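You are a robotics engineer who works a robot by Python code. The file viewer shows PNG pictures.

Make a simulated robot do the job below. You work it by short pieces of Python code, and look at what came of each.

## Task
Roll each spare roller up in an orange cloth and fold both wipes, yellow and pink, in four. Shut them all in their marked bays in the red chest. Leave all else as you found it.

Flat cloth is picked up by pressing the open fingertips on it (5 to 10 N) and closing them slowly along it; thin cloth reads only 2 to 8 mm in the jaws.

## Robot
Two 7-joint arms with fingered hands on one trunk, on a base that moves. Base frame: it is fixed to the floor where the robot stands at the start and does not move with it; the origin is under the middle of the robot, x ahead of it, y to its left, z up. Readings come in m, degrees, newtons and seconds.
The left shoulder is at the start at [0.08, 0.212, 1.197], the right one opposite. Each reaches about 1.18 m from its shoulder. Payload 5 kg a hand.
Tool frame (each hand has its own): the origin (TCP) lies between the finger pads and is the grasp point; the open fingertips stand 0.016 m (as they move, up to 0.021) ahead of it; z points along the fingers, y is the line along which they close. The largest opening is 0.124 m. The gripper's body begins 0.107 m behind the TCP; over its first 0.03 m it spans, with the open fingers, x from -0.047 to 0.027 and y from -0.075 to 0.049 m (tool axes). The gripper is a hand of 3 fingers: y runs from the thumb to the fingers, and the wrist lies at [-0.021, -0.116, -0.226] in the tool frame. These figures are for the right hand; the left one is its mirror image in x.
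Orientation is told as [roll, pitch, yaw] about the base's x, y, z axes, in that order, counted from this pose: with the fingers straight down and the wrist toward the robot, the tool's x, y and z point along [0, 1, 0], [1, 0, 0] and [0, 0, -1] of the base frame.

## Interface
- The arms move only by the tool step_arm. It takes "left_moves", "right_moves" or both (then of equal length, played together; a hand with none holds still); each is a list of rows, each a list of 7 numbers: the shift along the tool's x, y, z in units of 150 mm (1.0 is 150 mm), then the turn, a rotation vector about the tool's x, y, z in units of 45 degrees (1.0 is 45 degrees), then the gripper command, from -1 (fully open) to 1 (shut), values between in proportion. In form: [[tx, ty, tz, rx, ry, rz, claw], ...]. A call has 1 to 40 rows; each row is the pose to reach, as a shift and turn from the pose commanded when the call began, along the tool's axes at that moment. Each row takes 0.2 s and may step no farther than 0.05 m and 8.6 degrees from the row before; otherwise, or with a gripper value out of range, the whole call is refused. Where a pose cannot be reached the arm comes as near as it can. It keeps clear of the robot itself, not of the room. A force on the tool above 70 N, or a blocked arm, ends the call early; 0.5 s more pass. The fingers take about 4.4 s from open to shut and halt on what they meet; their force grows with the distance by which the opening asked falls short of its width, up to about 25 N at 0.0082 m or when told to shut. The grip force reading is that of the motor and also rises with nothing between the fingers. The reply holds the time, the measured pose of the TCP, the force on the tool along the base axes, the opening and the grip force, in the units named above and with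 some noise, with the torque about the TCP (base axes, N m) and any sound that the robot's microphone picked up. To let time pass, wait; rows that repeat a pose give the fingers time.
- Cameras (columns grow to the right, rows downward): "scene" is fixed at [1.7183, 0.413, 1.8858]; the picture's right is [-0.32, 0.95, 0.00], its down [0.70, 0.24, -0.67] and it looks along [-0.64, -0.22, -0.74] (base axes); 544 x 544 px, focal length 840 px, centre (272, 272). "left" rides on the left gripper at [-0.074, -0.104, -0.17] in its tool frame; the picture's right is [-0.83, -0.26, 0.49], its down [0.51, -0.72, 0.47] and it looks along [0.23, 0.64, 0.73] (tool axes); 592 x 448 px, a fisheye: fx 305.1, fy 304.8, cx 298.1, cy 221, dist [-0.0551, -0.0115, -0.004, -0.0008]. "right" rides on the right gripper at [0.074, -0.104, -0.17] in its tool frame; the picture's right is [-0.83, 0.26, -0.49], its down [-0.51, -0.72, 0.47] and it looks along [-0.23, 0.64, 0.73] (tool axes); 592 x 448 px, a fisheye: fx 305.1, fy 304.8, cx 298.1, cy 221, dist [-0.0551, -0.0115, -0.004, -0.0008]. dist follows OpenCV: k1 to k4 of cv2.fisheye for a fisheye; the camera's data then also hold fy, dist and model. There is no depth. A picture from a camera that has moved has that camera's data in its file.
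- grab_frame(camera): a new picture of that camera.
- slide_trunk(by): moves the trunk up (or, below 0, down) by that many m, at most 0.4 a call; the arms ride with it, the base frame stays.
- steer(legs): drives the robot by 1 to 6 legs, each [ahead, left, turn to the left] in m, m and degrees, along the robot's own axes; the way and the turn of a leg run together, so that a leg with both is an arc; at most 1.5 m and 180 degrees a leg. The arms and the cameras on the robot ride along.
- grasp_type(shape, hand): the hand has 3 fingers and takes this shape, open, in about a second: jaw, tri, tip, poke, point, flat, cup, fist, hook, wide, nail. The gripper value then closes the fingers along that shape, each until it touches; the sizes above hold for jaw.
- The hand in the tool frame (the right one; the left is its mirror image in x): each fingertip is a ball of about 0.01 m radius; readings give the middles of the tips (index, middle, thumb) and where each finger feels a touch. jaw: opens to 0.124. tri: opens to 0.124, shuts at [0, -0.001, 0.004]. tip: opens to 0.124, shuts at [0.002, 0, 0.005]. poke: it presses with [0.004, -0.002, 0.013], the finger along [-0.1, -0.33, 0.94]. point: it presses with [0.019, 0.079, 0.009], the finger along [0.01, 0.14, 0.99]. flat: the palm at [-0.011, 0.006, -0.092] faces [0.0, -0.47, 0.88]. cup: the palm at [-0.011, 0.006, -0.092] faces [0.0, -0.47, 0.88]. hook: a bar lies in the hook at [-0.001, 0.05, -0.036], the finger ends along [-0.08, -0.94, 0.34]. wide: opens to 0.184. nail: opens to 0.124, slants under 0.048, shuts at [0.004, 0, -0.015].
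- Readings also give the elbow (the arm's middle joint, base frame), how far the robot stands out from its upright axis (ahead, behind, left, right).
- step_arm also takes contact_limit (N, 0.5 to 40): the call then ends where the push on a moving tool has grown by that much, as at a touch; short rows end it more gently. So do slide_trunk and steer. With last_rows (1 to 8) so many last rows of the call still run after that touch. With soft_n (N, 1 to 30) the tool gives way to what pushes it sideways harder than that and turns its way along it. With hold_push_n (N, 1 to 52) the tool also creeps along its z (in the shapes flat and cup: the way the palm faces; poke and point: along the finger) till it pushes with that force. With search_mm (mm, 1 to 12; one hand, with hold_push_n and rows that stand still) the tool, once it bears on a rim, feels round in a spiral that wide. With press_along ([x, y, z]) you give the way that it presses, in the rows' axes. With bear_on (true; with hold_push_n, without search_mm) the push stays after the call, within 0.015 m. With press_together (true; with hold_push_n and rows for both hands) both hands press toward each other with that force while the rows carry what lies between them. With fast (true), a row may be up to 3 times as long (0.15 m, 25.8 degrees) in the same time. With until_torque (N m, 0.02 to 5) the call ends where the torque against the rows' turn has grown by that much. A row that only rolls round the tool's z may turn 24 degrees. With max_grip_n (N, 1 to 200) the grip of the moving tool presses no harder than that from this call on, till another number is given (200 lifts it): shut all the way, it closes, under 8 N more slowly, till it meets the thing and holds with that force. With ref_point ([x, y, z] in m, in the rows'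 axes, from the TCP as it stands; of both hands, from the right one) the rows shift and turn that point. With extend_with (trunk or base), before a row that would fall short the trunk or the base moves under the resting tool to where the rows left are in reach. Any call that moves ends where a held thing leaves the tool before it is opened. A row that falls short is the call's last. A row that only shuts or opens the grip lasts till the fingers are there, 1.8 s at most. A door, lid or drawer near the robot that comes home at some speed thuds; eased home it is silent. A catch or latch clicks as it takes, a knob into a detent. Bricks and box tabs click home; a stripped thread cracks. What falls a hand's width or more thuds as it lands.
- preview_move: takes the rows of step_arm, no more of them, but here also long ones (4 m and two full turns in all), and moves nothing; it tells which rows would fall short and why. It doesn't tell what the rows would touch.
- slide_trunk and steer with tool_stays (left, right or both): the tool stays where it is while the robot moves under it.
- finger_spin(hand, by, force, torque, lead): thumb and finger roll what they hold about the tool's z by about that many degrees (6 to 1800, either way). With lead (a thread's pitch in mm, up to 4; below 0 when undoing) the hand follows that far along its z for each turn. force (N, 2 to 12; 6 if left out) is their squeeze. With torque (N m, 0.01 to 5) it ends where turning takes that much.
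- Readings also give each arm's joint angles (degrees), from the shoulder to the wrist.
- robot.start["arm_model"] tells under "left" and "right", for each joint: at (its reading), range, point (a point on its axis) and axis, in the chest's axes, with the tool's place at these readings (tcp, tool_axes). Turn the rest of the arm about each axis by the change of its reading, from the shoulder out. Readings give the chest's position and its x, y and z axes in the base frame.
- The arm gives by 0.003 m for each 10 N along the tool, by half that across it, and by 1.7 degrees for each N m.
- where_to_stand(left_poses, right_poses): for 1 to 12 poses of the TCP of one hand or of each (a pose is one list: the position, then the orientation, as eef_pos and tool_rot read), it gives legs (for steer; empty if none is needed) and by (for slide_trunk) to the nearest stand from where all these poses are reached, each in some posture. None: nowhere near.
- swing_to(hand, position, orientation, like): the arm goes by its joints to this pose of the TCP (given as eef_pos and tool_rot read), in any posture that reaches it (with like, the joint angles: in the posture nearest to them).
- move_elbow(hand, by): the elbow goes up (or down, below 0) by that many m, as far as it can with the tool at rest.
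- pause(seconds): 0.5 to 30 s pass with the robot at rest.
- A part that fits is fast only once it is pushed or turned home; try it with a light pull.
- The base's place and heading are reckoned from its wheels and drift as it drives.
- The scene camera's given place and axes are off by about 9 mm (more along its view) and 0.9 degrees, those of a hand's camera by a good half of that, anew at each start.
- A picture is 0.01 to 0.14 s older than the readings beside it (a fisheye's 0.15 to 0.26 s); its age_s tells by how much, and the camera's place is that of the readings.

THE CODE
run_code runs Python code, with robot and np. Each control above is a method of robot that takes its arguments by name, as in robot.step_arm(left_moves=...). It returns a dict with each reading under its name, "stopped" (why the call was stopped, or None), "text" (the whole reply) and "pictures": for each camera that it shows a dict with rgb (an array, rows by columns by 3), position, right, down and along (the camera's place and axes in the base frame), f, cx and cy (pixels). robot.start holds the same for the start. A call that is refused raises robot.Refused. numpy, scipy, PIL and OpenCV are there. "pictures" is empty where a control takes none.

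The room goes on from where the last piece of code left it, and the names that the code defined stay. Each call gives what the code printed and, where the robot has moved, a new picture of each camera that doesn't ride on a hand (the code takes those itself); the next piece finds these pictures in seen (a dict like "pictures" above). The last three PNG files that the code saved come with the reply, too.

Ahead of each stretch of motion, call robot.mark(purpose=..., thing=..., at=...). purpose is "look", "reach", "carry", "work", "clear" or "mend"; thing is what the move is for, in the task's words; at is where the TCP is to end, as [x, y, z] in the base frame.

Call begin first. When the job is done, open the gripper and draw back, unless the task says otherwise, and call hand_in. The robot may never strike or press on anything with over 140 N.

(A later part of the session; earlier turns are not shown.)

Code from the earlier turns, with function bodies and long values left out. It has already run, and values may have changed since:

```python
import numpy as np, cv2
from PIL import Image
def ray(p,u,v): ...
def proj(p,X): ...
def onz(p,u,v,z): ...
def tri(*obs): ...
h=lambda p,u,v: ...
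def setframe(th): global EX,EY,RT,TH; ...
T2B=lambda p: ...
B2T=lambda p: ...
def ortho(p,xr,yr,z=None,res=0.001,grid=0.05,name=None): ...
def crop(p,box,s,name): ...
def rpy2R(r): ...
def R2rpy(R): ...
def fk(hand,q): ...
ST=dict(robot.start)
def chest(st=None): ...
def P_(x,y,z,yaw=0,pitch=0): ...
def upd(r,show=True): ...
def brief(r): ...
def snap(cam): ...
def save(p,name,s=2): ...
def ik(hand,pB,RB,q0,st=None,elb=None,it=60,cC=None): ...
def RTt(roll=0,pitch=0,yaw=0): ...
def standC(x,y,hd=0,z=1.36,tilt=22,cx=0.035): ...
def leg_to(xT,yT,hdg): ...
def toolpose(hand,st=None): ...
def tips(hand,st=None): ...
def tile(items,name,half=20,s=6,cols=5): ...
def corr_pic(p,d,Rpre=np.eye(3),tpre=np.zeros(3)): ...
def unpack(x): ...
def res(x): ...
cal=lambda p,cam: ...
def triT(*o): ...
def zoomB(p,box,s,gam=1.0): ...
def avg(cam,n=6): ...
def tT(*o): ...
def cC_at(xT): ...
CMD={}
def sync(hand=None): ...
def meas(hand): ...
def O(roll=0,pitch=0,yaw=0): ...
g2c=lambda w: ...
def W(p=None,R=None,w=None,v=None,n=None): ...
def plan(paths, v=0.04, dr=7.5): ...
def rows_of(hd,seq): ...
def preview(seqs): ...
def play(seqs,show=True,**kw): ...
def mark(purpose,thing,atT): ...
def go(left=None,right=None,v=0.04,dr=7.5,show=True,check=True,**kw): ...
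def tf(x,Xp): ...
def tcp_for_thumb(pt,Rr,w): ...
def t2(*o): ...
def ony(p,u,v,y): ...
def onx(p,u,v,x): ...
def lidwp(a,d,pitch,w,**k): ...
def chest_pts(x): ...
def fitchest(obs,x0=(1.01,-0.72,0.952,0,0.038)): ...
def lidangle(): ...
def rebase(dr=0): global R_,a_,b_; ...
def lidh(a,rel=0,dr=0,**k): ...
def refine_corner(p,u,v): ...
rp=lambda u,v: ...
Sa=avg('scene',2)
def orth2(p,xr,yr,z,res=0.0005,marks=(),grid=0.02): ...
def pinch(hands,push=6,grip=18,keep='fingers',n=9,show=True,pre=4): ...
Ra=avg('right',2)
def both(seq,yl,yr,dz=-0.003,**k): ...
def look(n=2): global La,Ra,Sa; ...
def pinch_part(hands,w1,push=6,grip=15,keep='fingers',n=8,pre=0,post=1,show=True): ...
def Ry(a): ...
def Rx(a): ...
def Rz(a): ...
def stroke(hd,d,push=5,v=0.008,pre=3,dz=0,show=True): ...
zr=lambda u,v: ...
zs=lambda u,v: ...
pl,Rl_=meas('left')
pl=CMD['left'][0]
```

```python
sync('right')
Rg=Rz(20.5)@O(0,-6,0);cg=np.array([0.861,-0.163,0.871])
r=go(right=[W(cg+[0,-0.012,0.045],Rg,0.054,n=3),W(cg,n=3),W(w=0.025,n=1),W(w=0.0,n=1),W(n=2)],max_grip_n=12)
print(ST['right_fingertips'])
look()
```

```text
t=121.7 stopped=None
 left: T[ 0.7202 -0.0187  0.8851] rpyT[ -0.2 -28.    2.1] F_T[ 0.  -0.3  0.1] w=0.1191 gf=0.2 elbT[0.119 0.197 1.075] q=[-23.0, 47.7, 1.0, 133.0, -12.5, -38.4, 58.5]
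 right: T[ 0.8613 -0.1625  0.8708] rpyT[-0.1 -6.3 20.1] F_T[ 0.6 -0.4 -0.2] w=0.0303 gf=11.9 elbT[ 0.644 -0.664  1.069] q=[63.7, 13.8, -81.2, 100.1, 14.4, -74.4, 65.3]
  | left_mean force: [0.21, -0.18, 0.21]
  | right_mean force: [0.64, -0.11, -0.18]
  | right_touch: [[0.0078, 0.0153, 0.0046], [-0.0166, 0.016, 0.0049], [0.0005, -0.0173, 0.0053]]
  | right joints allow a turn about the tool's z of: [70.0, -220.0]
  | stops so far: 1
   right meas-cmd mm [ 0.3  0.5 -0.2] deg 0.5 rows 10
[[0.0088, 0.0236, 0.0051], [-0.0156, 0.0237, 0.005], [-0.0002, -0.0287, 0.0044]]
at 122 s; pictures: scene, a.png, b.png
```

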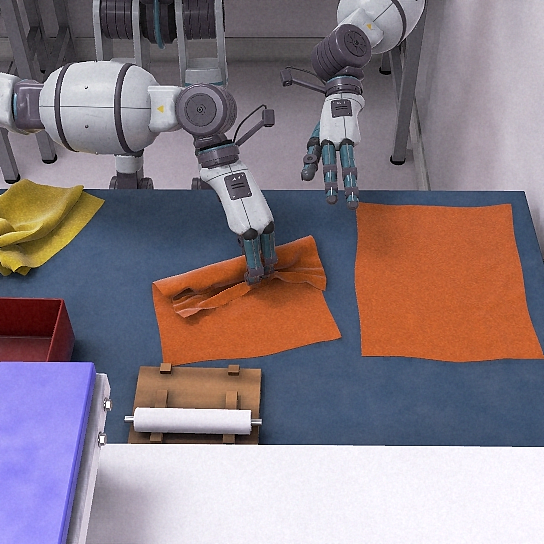

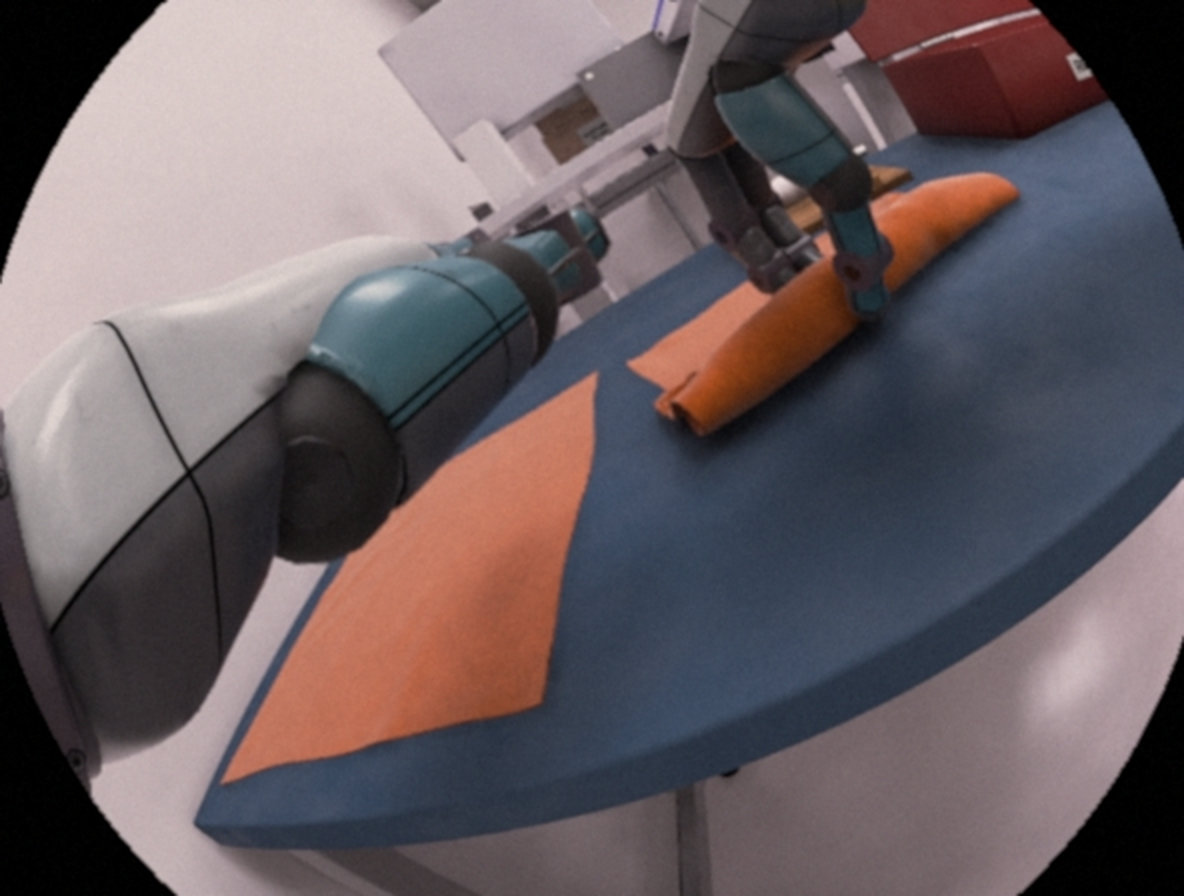

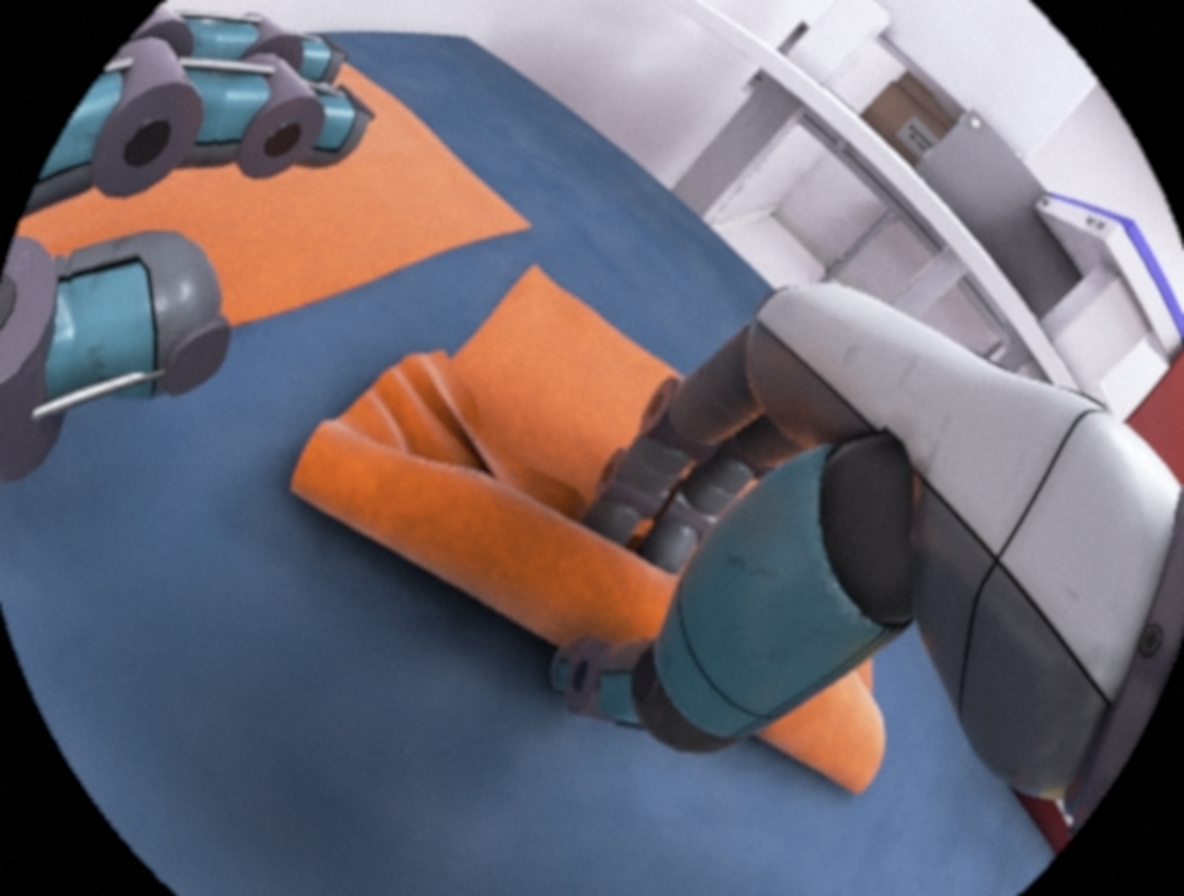

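```python
mark('mend','first roller in its cloth',(0.812,-0.185,0.872))
r=go(right=[W((0.856,-0.165,0.874),Rz(17)@O(0,-3,0),n=1.5),W((0.83,-0.178,0.875),Rz(5)@O(0,8,0),n=3),W((0.812,-0.185,0.8715),Rz(-1)@O(0,16,0),n=3)])
look()
Image.fromarray(np.hstack([orth2(Ra,(0.74,1.06),(-0.38,0.0),0.867,res=0.0006),orth2(Sa,(0.74,1.06),(-0.38,0.0),0.866,res=0.0006)])).save('c.png')
```

```text
t=123.9 stopped=None
 left: T[ 0.7203 -0.0186  0.885 ] rpyT[ -0.2 -27.9   2.1] F_T[ 0.1 -0.3  0.4] w=0.1191 gf=0.0 elbT[0.119 0.197 1.075] q=[-23.0, 47.7, 1.0, 132.9, -12.5, -38.4, 58.5]
 right: T[ 0.8129 -0.184   0.8721] rpyT[-0.1 15.6 -1.1] F_T[ 1.1  0.5 -0.2] w=0.0303 gf=11.5 elbT[ 0.637 -0.624  1.053] q=[61.0, 8.9, -72.8, 97.0, 29.0, -96.8, 74.8]
  | right_touch: [[0.0094, 0.0155, 0.0064], [-0.0161, 0.0165, 0.0059], -]
  | right joints allow a turn about the tool's z of: [100.0, -230.0]
  | stops so far: 1
   right meas-cmd mm [0.9 1.  0.6] deg 0.4 rows 8
at 124 s; pictures: scene, a.png, b.png, c.png
```

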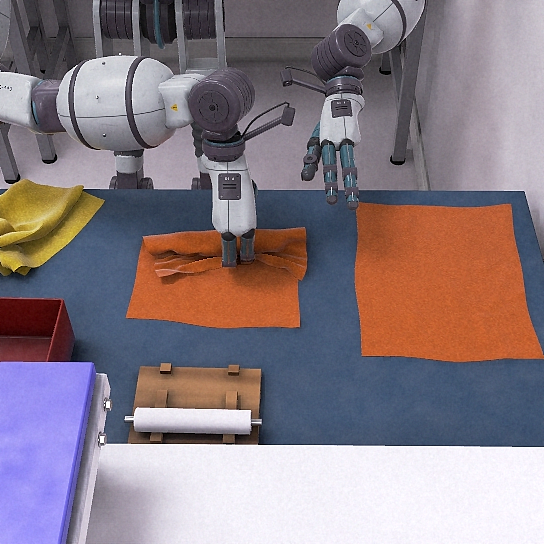

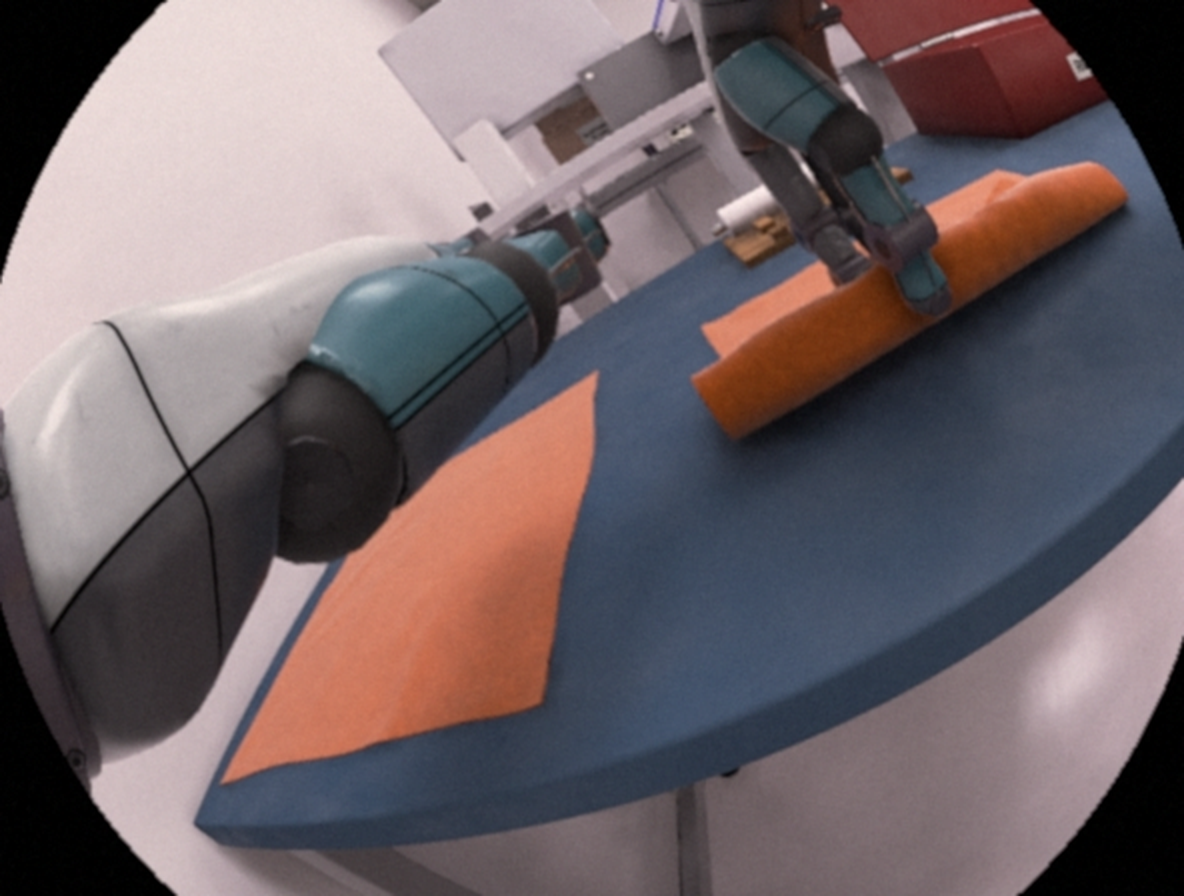

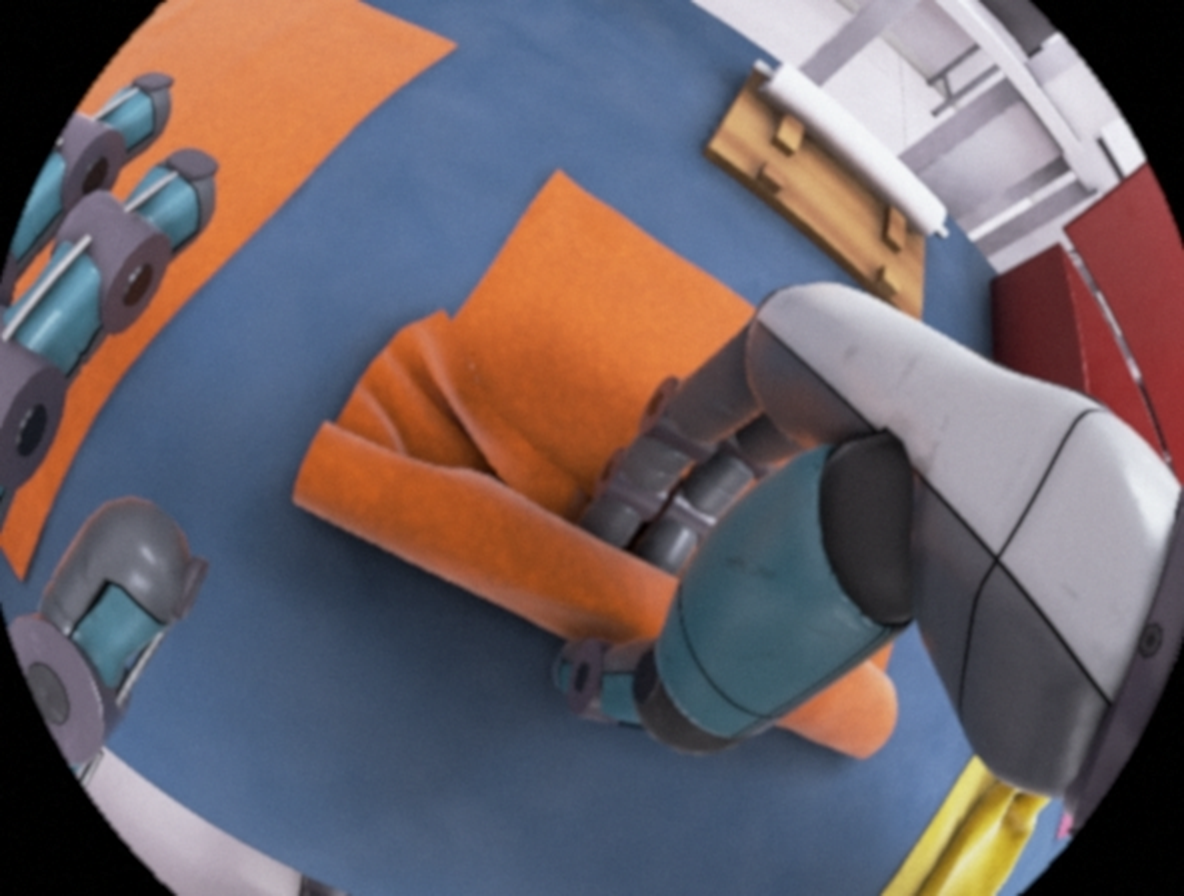

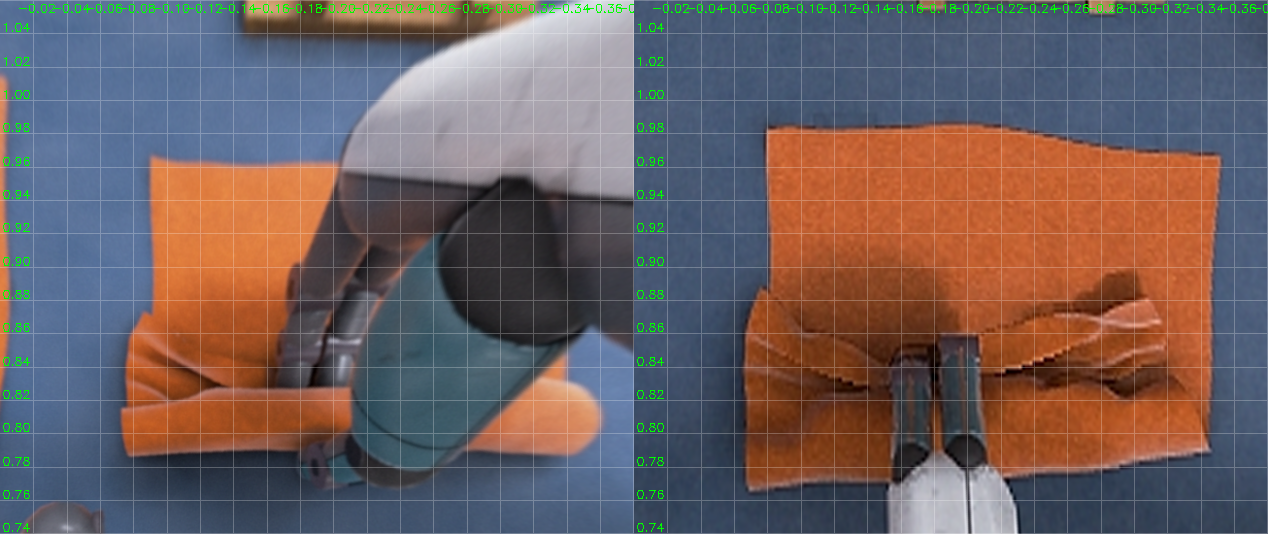

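```python
r=go(right=[W((0.812,-0.190,0.8712),Rz(-6)@O(0,16,0),n=2),W(w=0.046,n=1),W(n=2)],show=False)
mark('clear','first roller in its cloth',(0.86,-0.40,0.97))
# key points of the flat left hand (tool frame, centre and radius)
KP={'mtip':((0.0156,0.128,-0.0235),.0075),'mDIP':((0.0145,0.108,-0.040),.0075),'mPIP':((0.0135,0.080,-0.064),.0075),'mMCP':((0.013,0.038,-0.094),.008),'itip':((-0.017,0.118,-0.031),.0075),'iPIP':((-0.0187,0.073,-0.068),.0075),'ttip':((-0.056,0.067,-0.058),.01),'tIP':((-0.046,0.042,-0.072),.012),'tbase':((-0.025,-0.04,-0.112),.022),'cam':((-0.074,-0.104,-0.17),.025),'wrist':((0.021,-0.116,-0.226),.06)}
print(ST['left_fingertips'])
for pit,rol in((-28,0),(-28,-24),(-31,-26),(-34,-28)):
    Rr=Rx(rol)@O(0,pit,0);b=Rr@KP['mtip'][0]
    print(pit,rol,{k:tuple(np.round((Rr@v[0]-b-[0,0,v[1]-.0075])*1e3).astype(int).tolist()) for k,v in KP.items()})
r=go(right=[W((0.817,-0.192,0.915),n=3),W((0.86,-0.33,0.965),Rz(15)@O(0,10,0),n=3),W((0.88,-0.40,0.97),O(0,10,25),0.056,n=2)])
look()
Image.fromarray(np.hstack([orth2(Ra,(0.74,1.06),(-0.38,0.0),0.867,res=0.0006),orth2(Sa,(0.74,1.06),(-0.38,0.0),0.872,res=0.0006)])).save('c.png')
```

```text
[[-0.0158, 0.1179, -0.03], [0.0149, 0.131, -0.0242], [-0.0508, 0.0695, -0.0577]]
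-28 0 {'mtip': (0, 0, 0), 'mDIP': (-25, -1, 5), 'mPIP': (-61, -2, 13), 'mMCP': (-113, -3, 19), 'itip': (-12, -33, 2), 'iPIP': (-69, -34, 13), 'ttip': (-70, -72, -1), 'tIP': (-99, -62, -2), 'tbase': (-190, -41, -15), 'cam': (-274, -90, 3), 'wrist': (-311, 5, 12)}
-28 -24 {'mtip': (0, 0, 0), 'mDIP': (-25, 1, 5), 'mPIP': (-61, 3, 13), 'mMCP': (-113, 6, 19), 'itip': (-12, -29, 15), 'iPIP': (-69, -26, 26), 'ttip': (-70, -65, 28), 'tIP': (-99, -55, 23), 'tbase': (-190, -37, 1), 'cam': (-274, -74, 38), 'wrist': (-311, 31, 4)}
-31 -26 {'mtip': (0, 0, 0), 'mDIP': (-26, 1, 4), 'mPIP': (-62, 2, 10), 'mMCP': (-113, 4, 13), 'itip': (-12, -29, 15), 'iPIP': (-70, -27, 24), 'ttip': (-70, -65, 27), 'tIP': (-99, -57, 20), 'tbase': (-190, -41, -6), 'cam': (-274, -78, 27), 'wrist': (-313, 26, -12)}
-34 -28 {'mtip': (0, 0, 0), 'mDIP': (-26, 0, 3), 'mPIP': (-62, 1, 7), 'mMCP': (-114, 2, 8), 'itip': (-12, -28, 16), 'iPIP': (-70, -27, 22), 'ttip': (-70, -66, 26), 'tIP': (-98, -58, 17), 'tbase': (-189, -46, -14), 'cam': (-274, -83, 17), 'wrist': (-316, 20, -27)}
t=128.7 stopped=None
 left: T[ 0.7203 -0.0191  0.8853] rpyT[ -0.2 -28.    2.1] F_T[ 0.1 -0.1  0.2] w=0.1191 gf=0.2 elbT[0.119 0.197 1.074] q=[-23.0, 47.6, 1.0, 132.9, -12.5, -38.4, 58.5]
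 right: T[ 0.8793 -0.3996  0.9697] rpyT[ 0.2  9.5 24.9] F_T[ 0.3 -0.2  0.2] w=0.0543 gf=0.3 elbT[ 0.609 -0.834  1.132] q=[66.2, 35.3, -64.2, 110.6, 46.4, -81.1, 40.1]
  | right joints allow a turn about the tool's z of: [130.0, -210.0]
  | stops so far: 1
   right meas-cmd mm [-0.7  0.4 -0.3] deg 0.6 rows 10
at 129 s; pictures: scene, a.png, b.png, c.png
```

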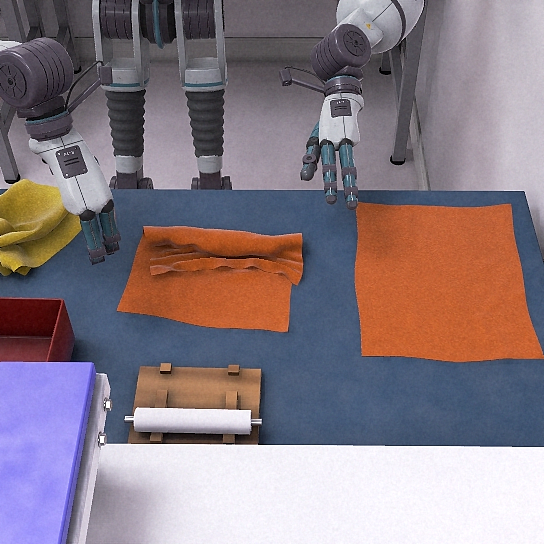

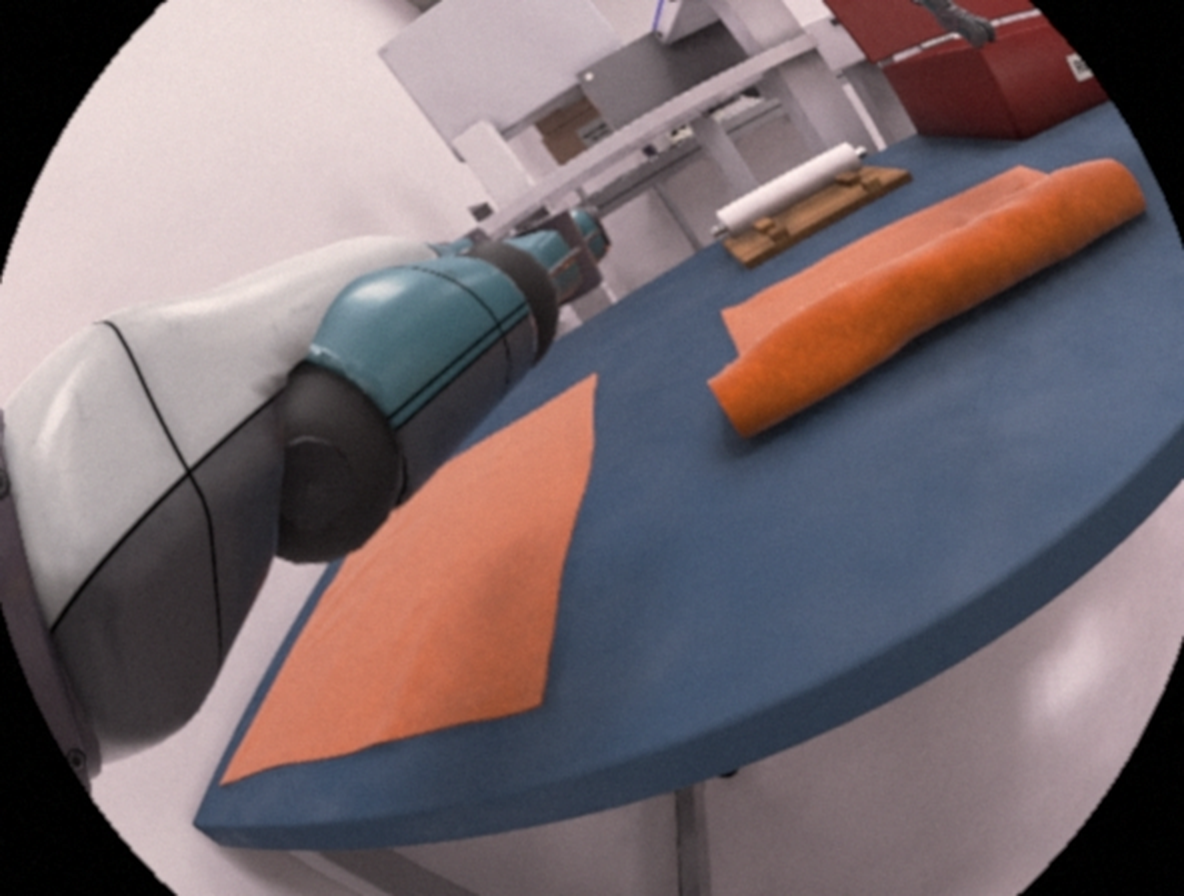

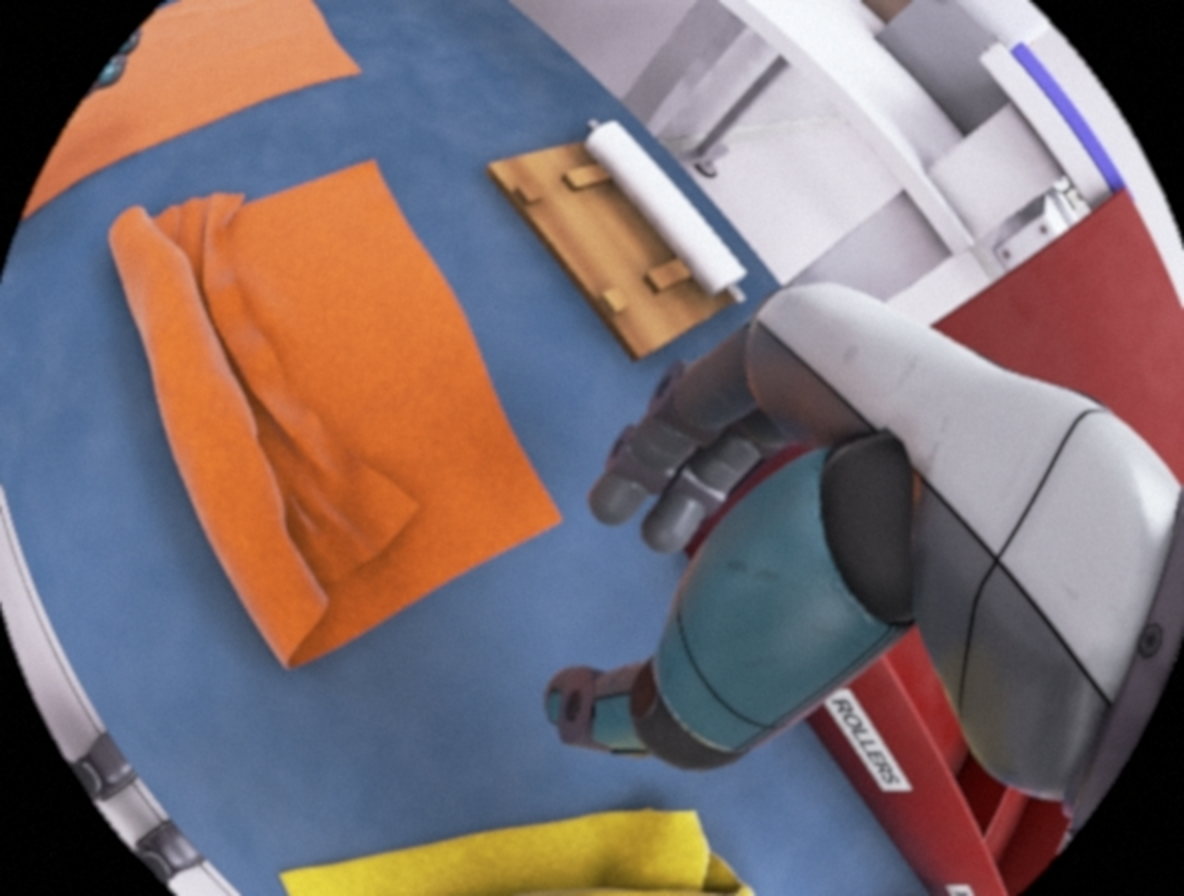

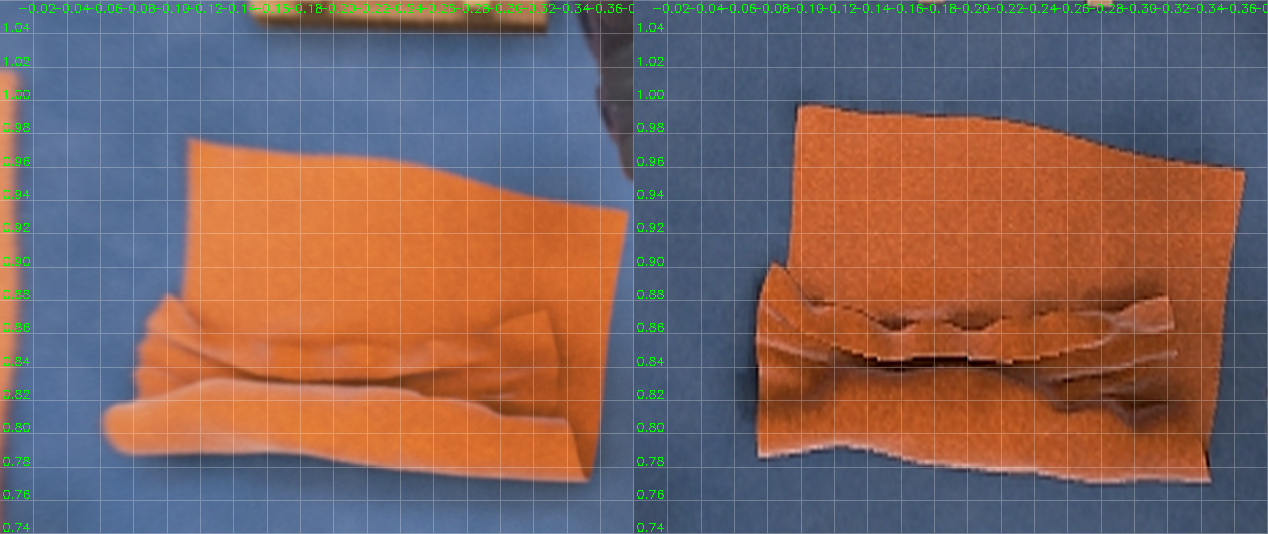

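```python
def flatpose(c,yaw,ztop,back=0.008,pit=-29,rol=-24):
    Rr=Rz(yaw)@Rx(rol)@O(0,pit,0);d=Rz(yaw)@np.array([1,0,0.])
    tipc=np.array([c[0],c[1],ztop+0.0075-back*0.2])+d*back
    return tipc-Rr@np.array([0.0149,0.131,-0.0242]),Rr,d
def stroke(hd,d,push=5,v=0.009,pre=3,dz=0,show=True):
    p,Rr=CMD[hd];n=int(np.ceil(np.linalg.norm(d)/v));s=[(p,Rr,0.124)]*pre+[(p+np.array(d)*f+[0,0,dz*f],Rr,0.124) for f in np.linspace(0,1,n+1)[1:]]
    return play({hd:s},show,hold_push_n=push,press_along=[float(a) for a in Rr.T@[0,0,-1]])
sync('left')
p0,Rf,dd=flatpose((0.808,-0.189),-4.5,0.8875)
mark('reach','first roller in its cloth',p0)
r=go(left=[W(p0+[0,0.03,0.04],Rz(-3)@Rx(-18)@O(0,-29,0)),W(p0+[0,0,0.005],Rf,n=3)])
print(B2T(tips('left')))
mark('work','first roller in its cloth',p0+dd*0.16)
try:
    r=stroke('left',dd*0.08,pre=4,dz=-0.008)
except robot.Refused as e: print('refused',e)
print(B2T(tips('left')))
look();Image.fromarray(zoomB(Sa,(110,200,320,360),5)).save('c.png')
```

```text
t=130.8 stopped=None
 left: T[ 0.71   -0.2298  0.8265] rpyT[-26.9 -26.5   8.2] F_T[0.1 0.1 0.4] w=0.1191 gf=0.0 elbT[0.118 0.077 0.969] q=[-14.5, 30.5, -16.3, 127.4, -14.7, -27.6, 61.4]
 right: T[ 0.8797 -0.3993  0.9697] rpyT[ 0.2  9.6 24.7] F_T[ 0.4 -0.   0.1] w=0.0543 gf=0.1 elbT[ 0.61  -0.834  1.132] q=[66.4, 35.3, -64.1, 110.8, 46.4, -81.3, 40.3]
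  | left joints allow a turn about the tool's z of: [290.0, -50.0]
  | stops so far: 1
   left meas-cmd mm [ 0.3 -0.4 -0.6] deg 0.2 rows 9
[[ 0.7995 -0.2174  0.9094]
 [ 0.816  -0.19    0.8982]
 [ 0.7414 -0.2447  0.9241]]
t=134.0 stopped=None
 left: T[ 0.79   -0.235   0.8131] rpyT[-26.3 -27.1   7.9] F_T[ 0.2 -1.2  4.6] w=0.1191 gf=0.1 elbT[0.195 0.068 0.942] q=[-3.2, 29.6, -19.7, 119.2, -10.6, -28.8, 59.4]
 right: T[ 0.8794 -0.3996  0.9697] rpyT[ 0.2  9.6 24.7] F_T[ 0.4 -0.2  0.2] w=0.0543 gf=0.1 elbT[ 0.61  -0.834  1.132] q=[66.4, 35.3, -64.1, 110.7, 46.4, -81.3, 40.3]
  | left_touch: [-, [0.0194, 0.095, -0.0474], -]
  | left joints allow a turn about the tool's z of: [300.0, -40.0]
  | stops so far: 1
   left meas-cmd mm [0. 0. 0.] deg 0.0 rows 13
[[ 0.8788 -0.2235  0.897 ]
 [ 0.8954 -0.196   0.8862]
 [ 0.8205 -0.2509  0.9108]]
at 134 s; pictures: scene, a.png, b.png, c.png
```

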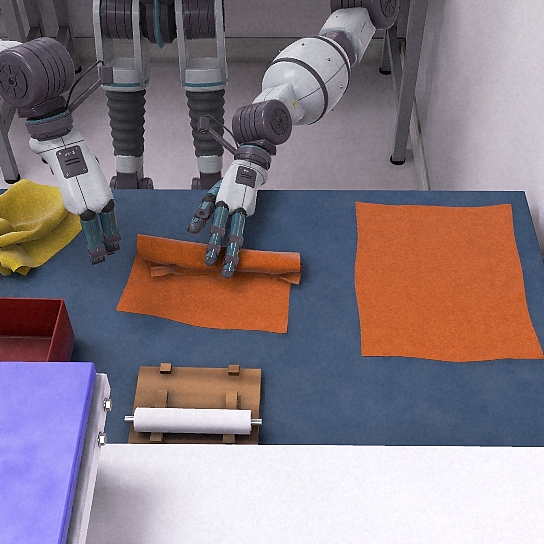

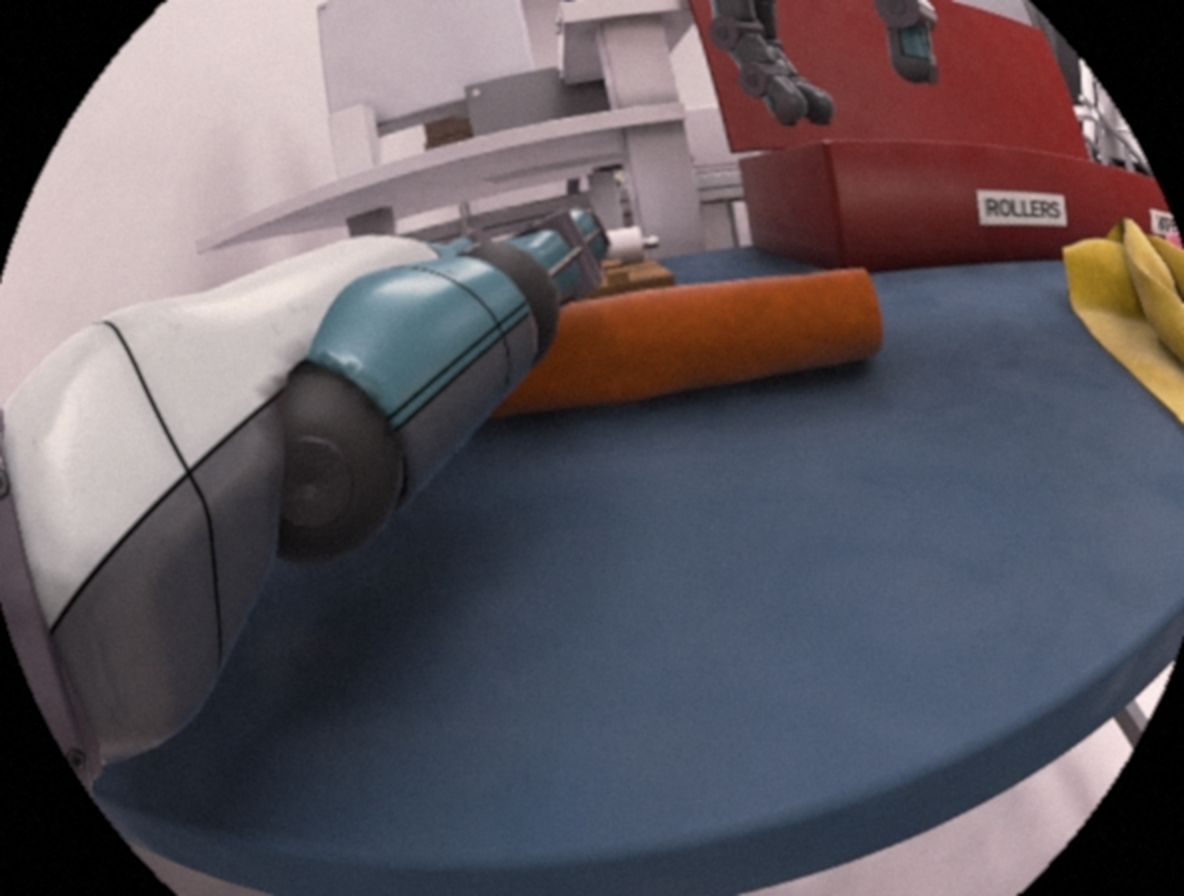

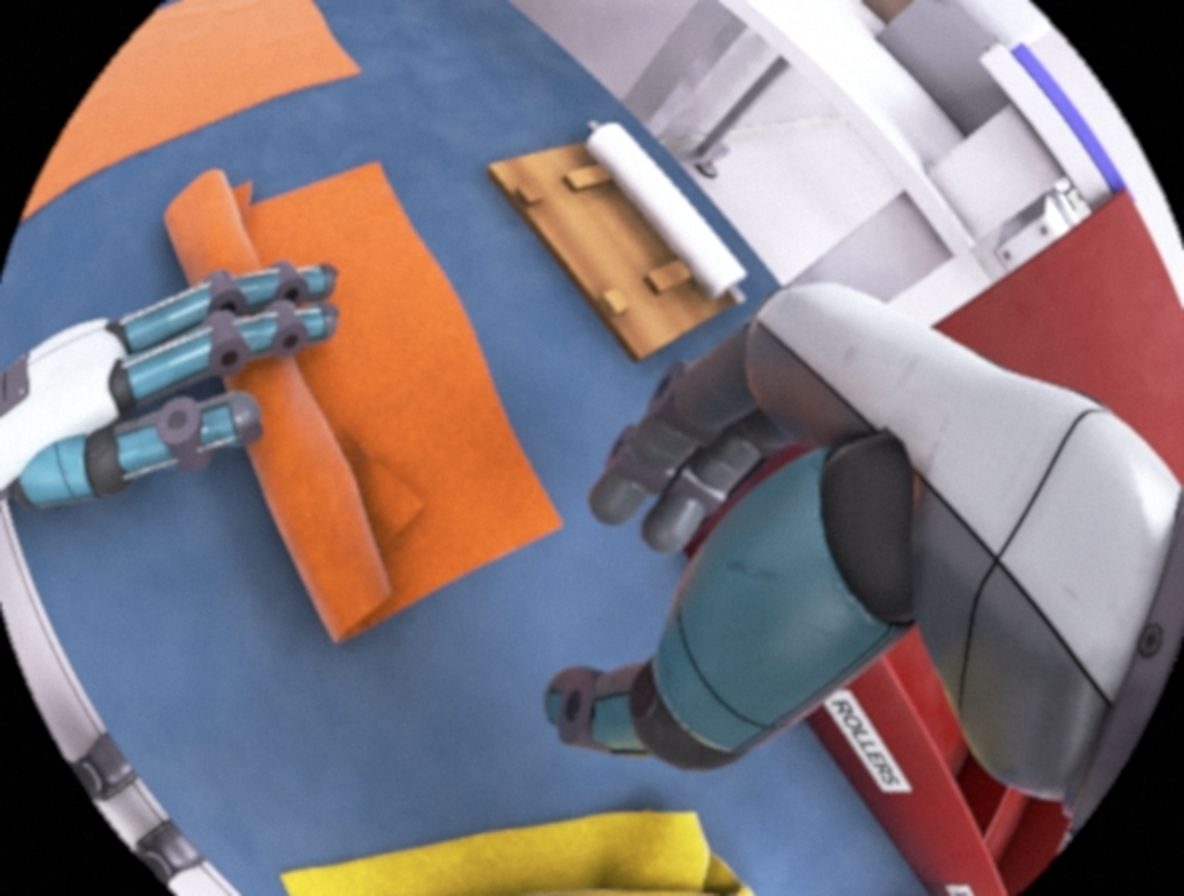

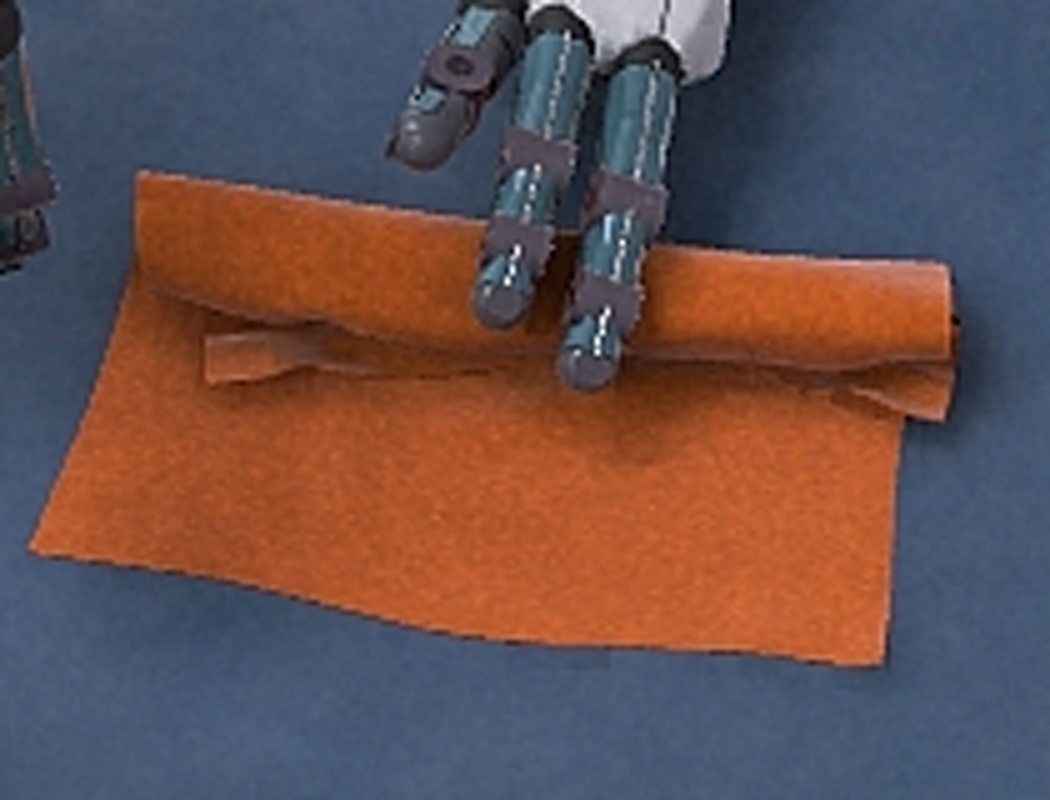

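```python
dd=Rz(-6)@np.array([1,0,0.])
r=stroke('left',dd*0.075,pre=0,dz=-0.005)
print(B2T(tips('left')))
look();Image.fromarray(zoomB(Sa,(110,200,320,360),5)).save('c.png')
```

```text
t=136.5 stopped=None
 left: T[ 0.8641 -0.2429  0.814 ] rpyT[-26.3 -27.    8. ] F_T[0.6 0.6 8.2] w=0.1191 gf=0.1 elbT[0.269 0.058 0.93 ] q=[7.0, 28.5, -22.8, 112.1, -6.1, -30.4, 57.5]
 right: T[ 0.8791 -0.3996  0.9696] rpyT[ 0.2  9.6 24.7] F_T[ 0.4 -0.1  0.2] w=0.0543 gf=0.0 elbT[ 0.61  -0.834  1.131] q=[66.4, 35.3, -64.1, 110.7, 46.4, -81.3, 40.3]
  | left joints allow a turn about the tool's z of: [300.0, -50.0]
  | stops so far: 1
   left meas-cmd mm [0. 0. 0.] deg 0.0 rows 9
[[ 0.953  -0.2313  0.8977]
 [ 0.9698 -0.2046  0.8861]
 [ 0.8948 -0.2588  0.9117]]
at 137 s; pictures: scene, a.png, b.png, c.png
```

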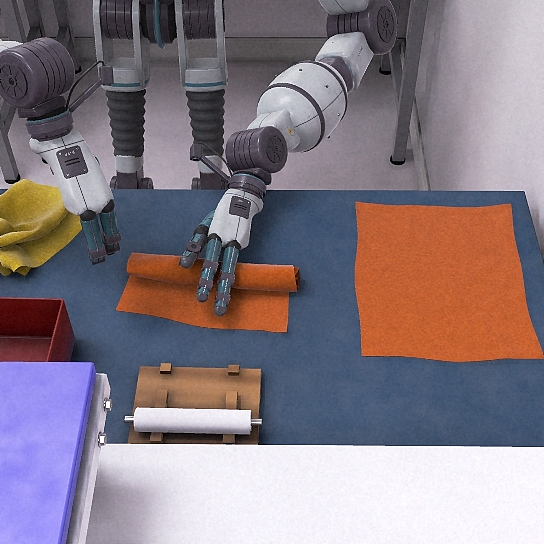

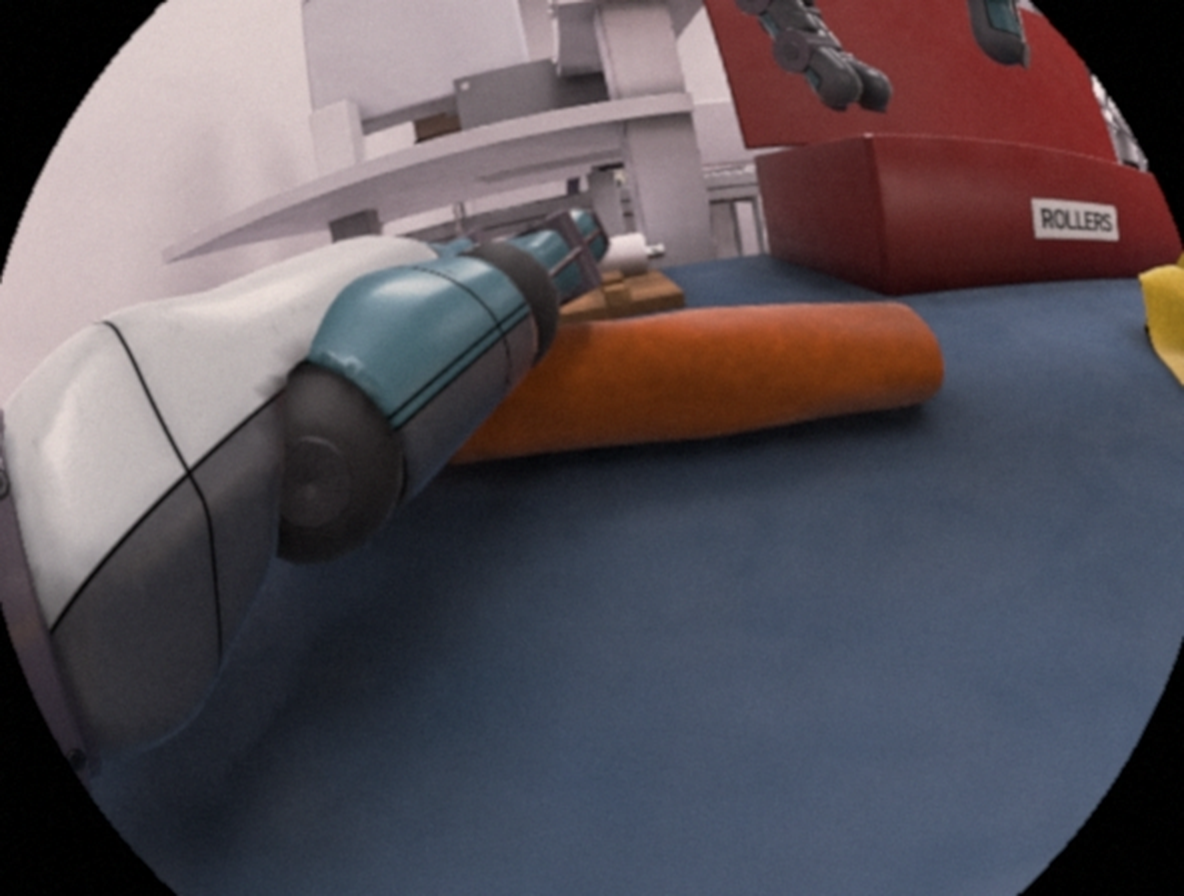

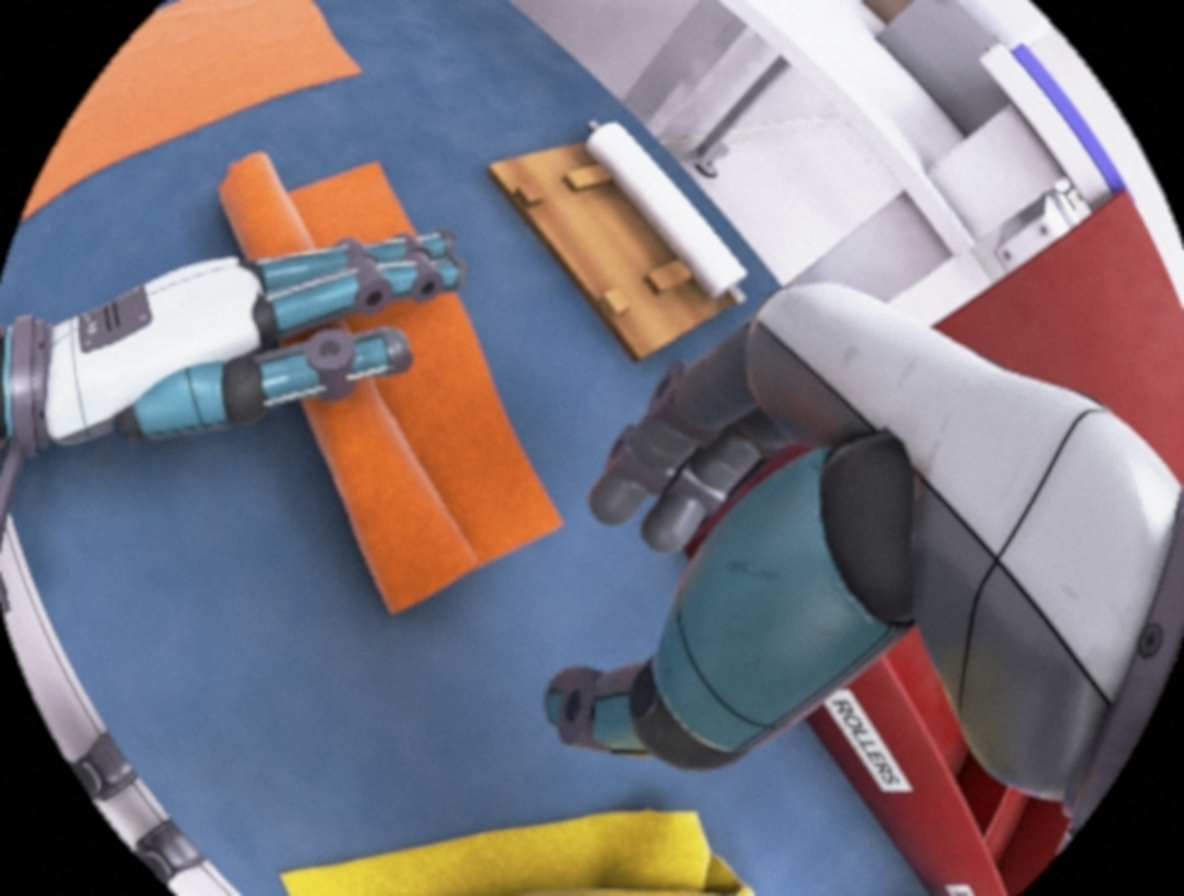

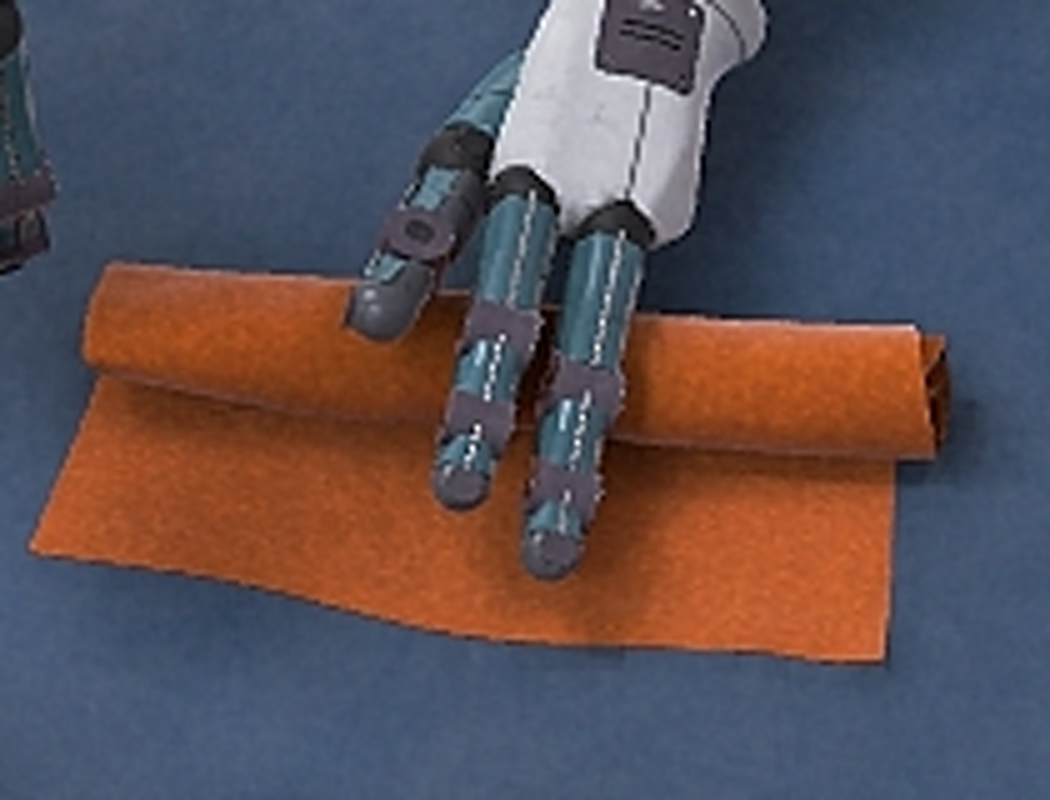

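```python
pl=CMD['left'][0]
p0,Rf,dd=flatpose((0.886,-0.197),-5,0.8905)
mark('reach','first roller in its cloth',p0)
r=go(left=[W(pl+[-0.002,0,0.02],n=2),W(p0+[0.01,0,0.022],n=2),W(p0+[0,0,0.016],Rf,n=1)],show=False)
r=upd(robot.move_elbow(hand='left',by=0.07));sync('left')
look()
Image.fromarray(np.hstack([orth2(Ra,(0.8,1.06),(-0.40,-0.04),0.869,res=0.0006,marks=B2T(tips('left'))),orth2(Sa,(0.8,1.06),(-0.40,-0.04),0.874,res=0.0006,marks=B2T(tips('left')))])).save('c.png')
```

```text
t=140.1 stopped=None
 left: T[ 0.7877 -0.2373  0.8381] rpyT[-27.6 -25.7   8. ] F_T[-0.2 -0.3  0.5] w=0.1191 gf=0.0 elbT[0.282 0.176 1.015] q=[8.4, 46.9, -38.2, 122.1, -24.4, -37.2, 91.2]
 right: T[ 0.8792 -0.3996  0.9698] rpyT[ 0.2  9.6 24.8] F_T[ 0.2 -0.1  0.2] w=0.0543 gf=0.1 elbT[ 0.609 -0.834  1.133] q=[66.1, 35.3, -64.3, 110.5, 46.3, -81.1, 40.2]
  | stops so far: 1
at 140 s; pictures: scene, a.png, b.png, c.png
```

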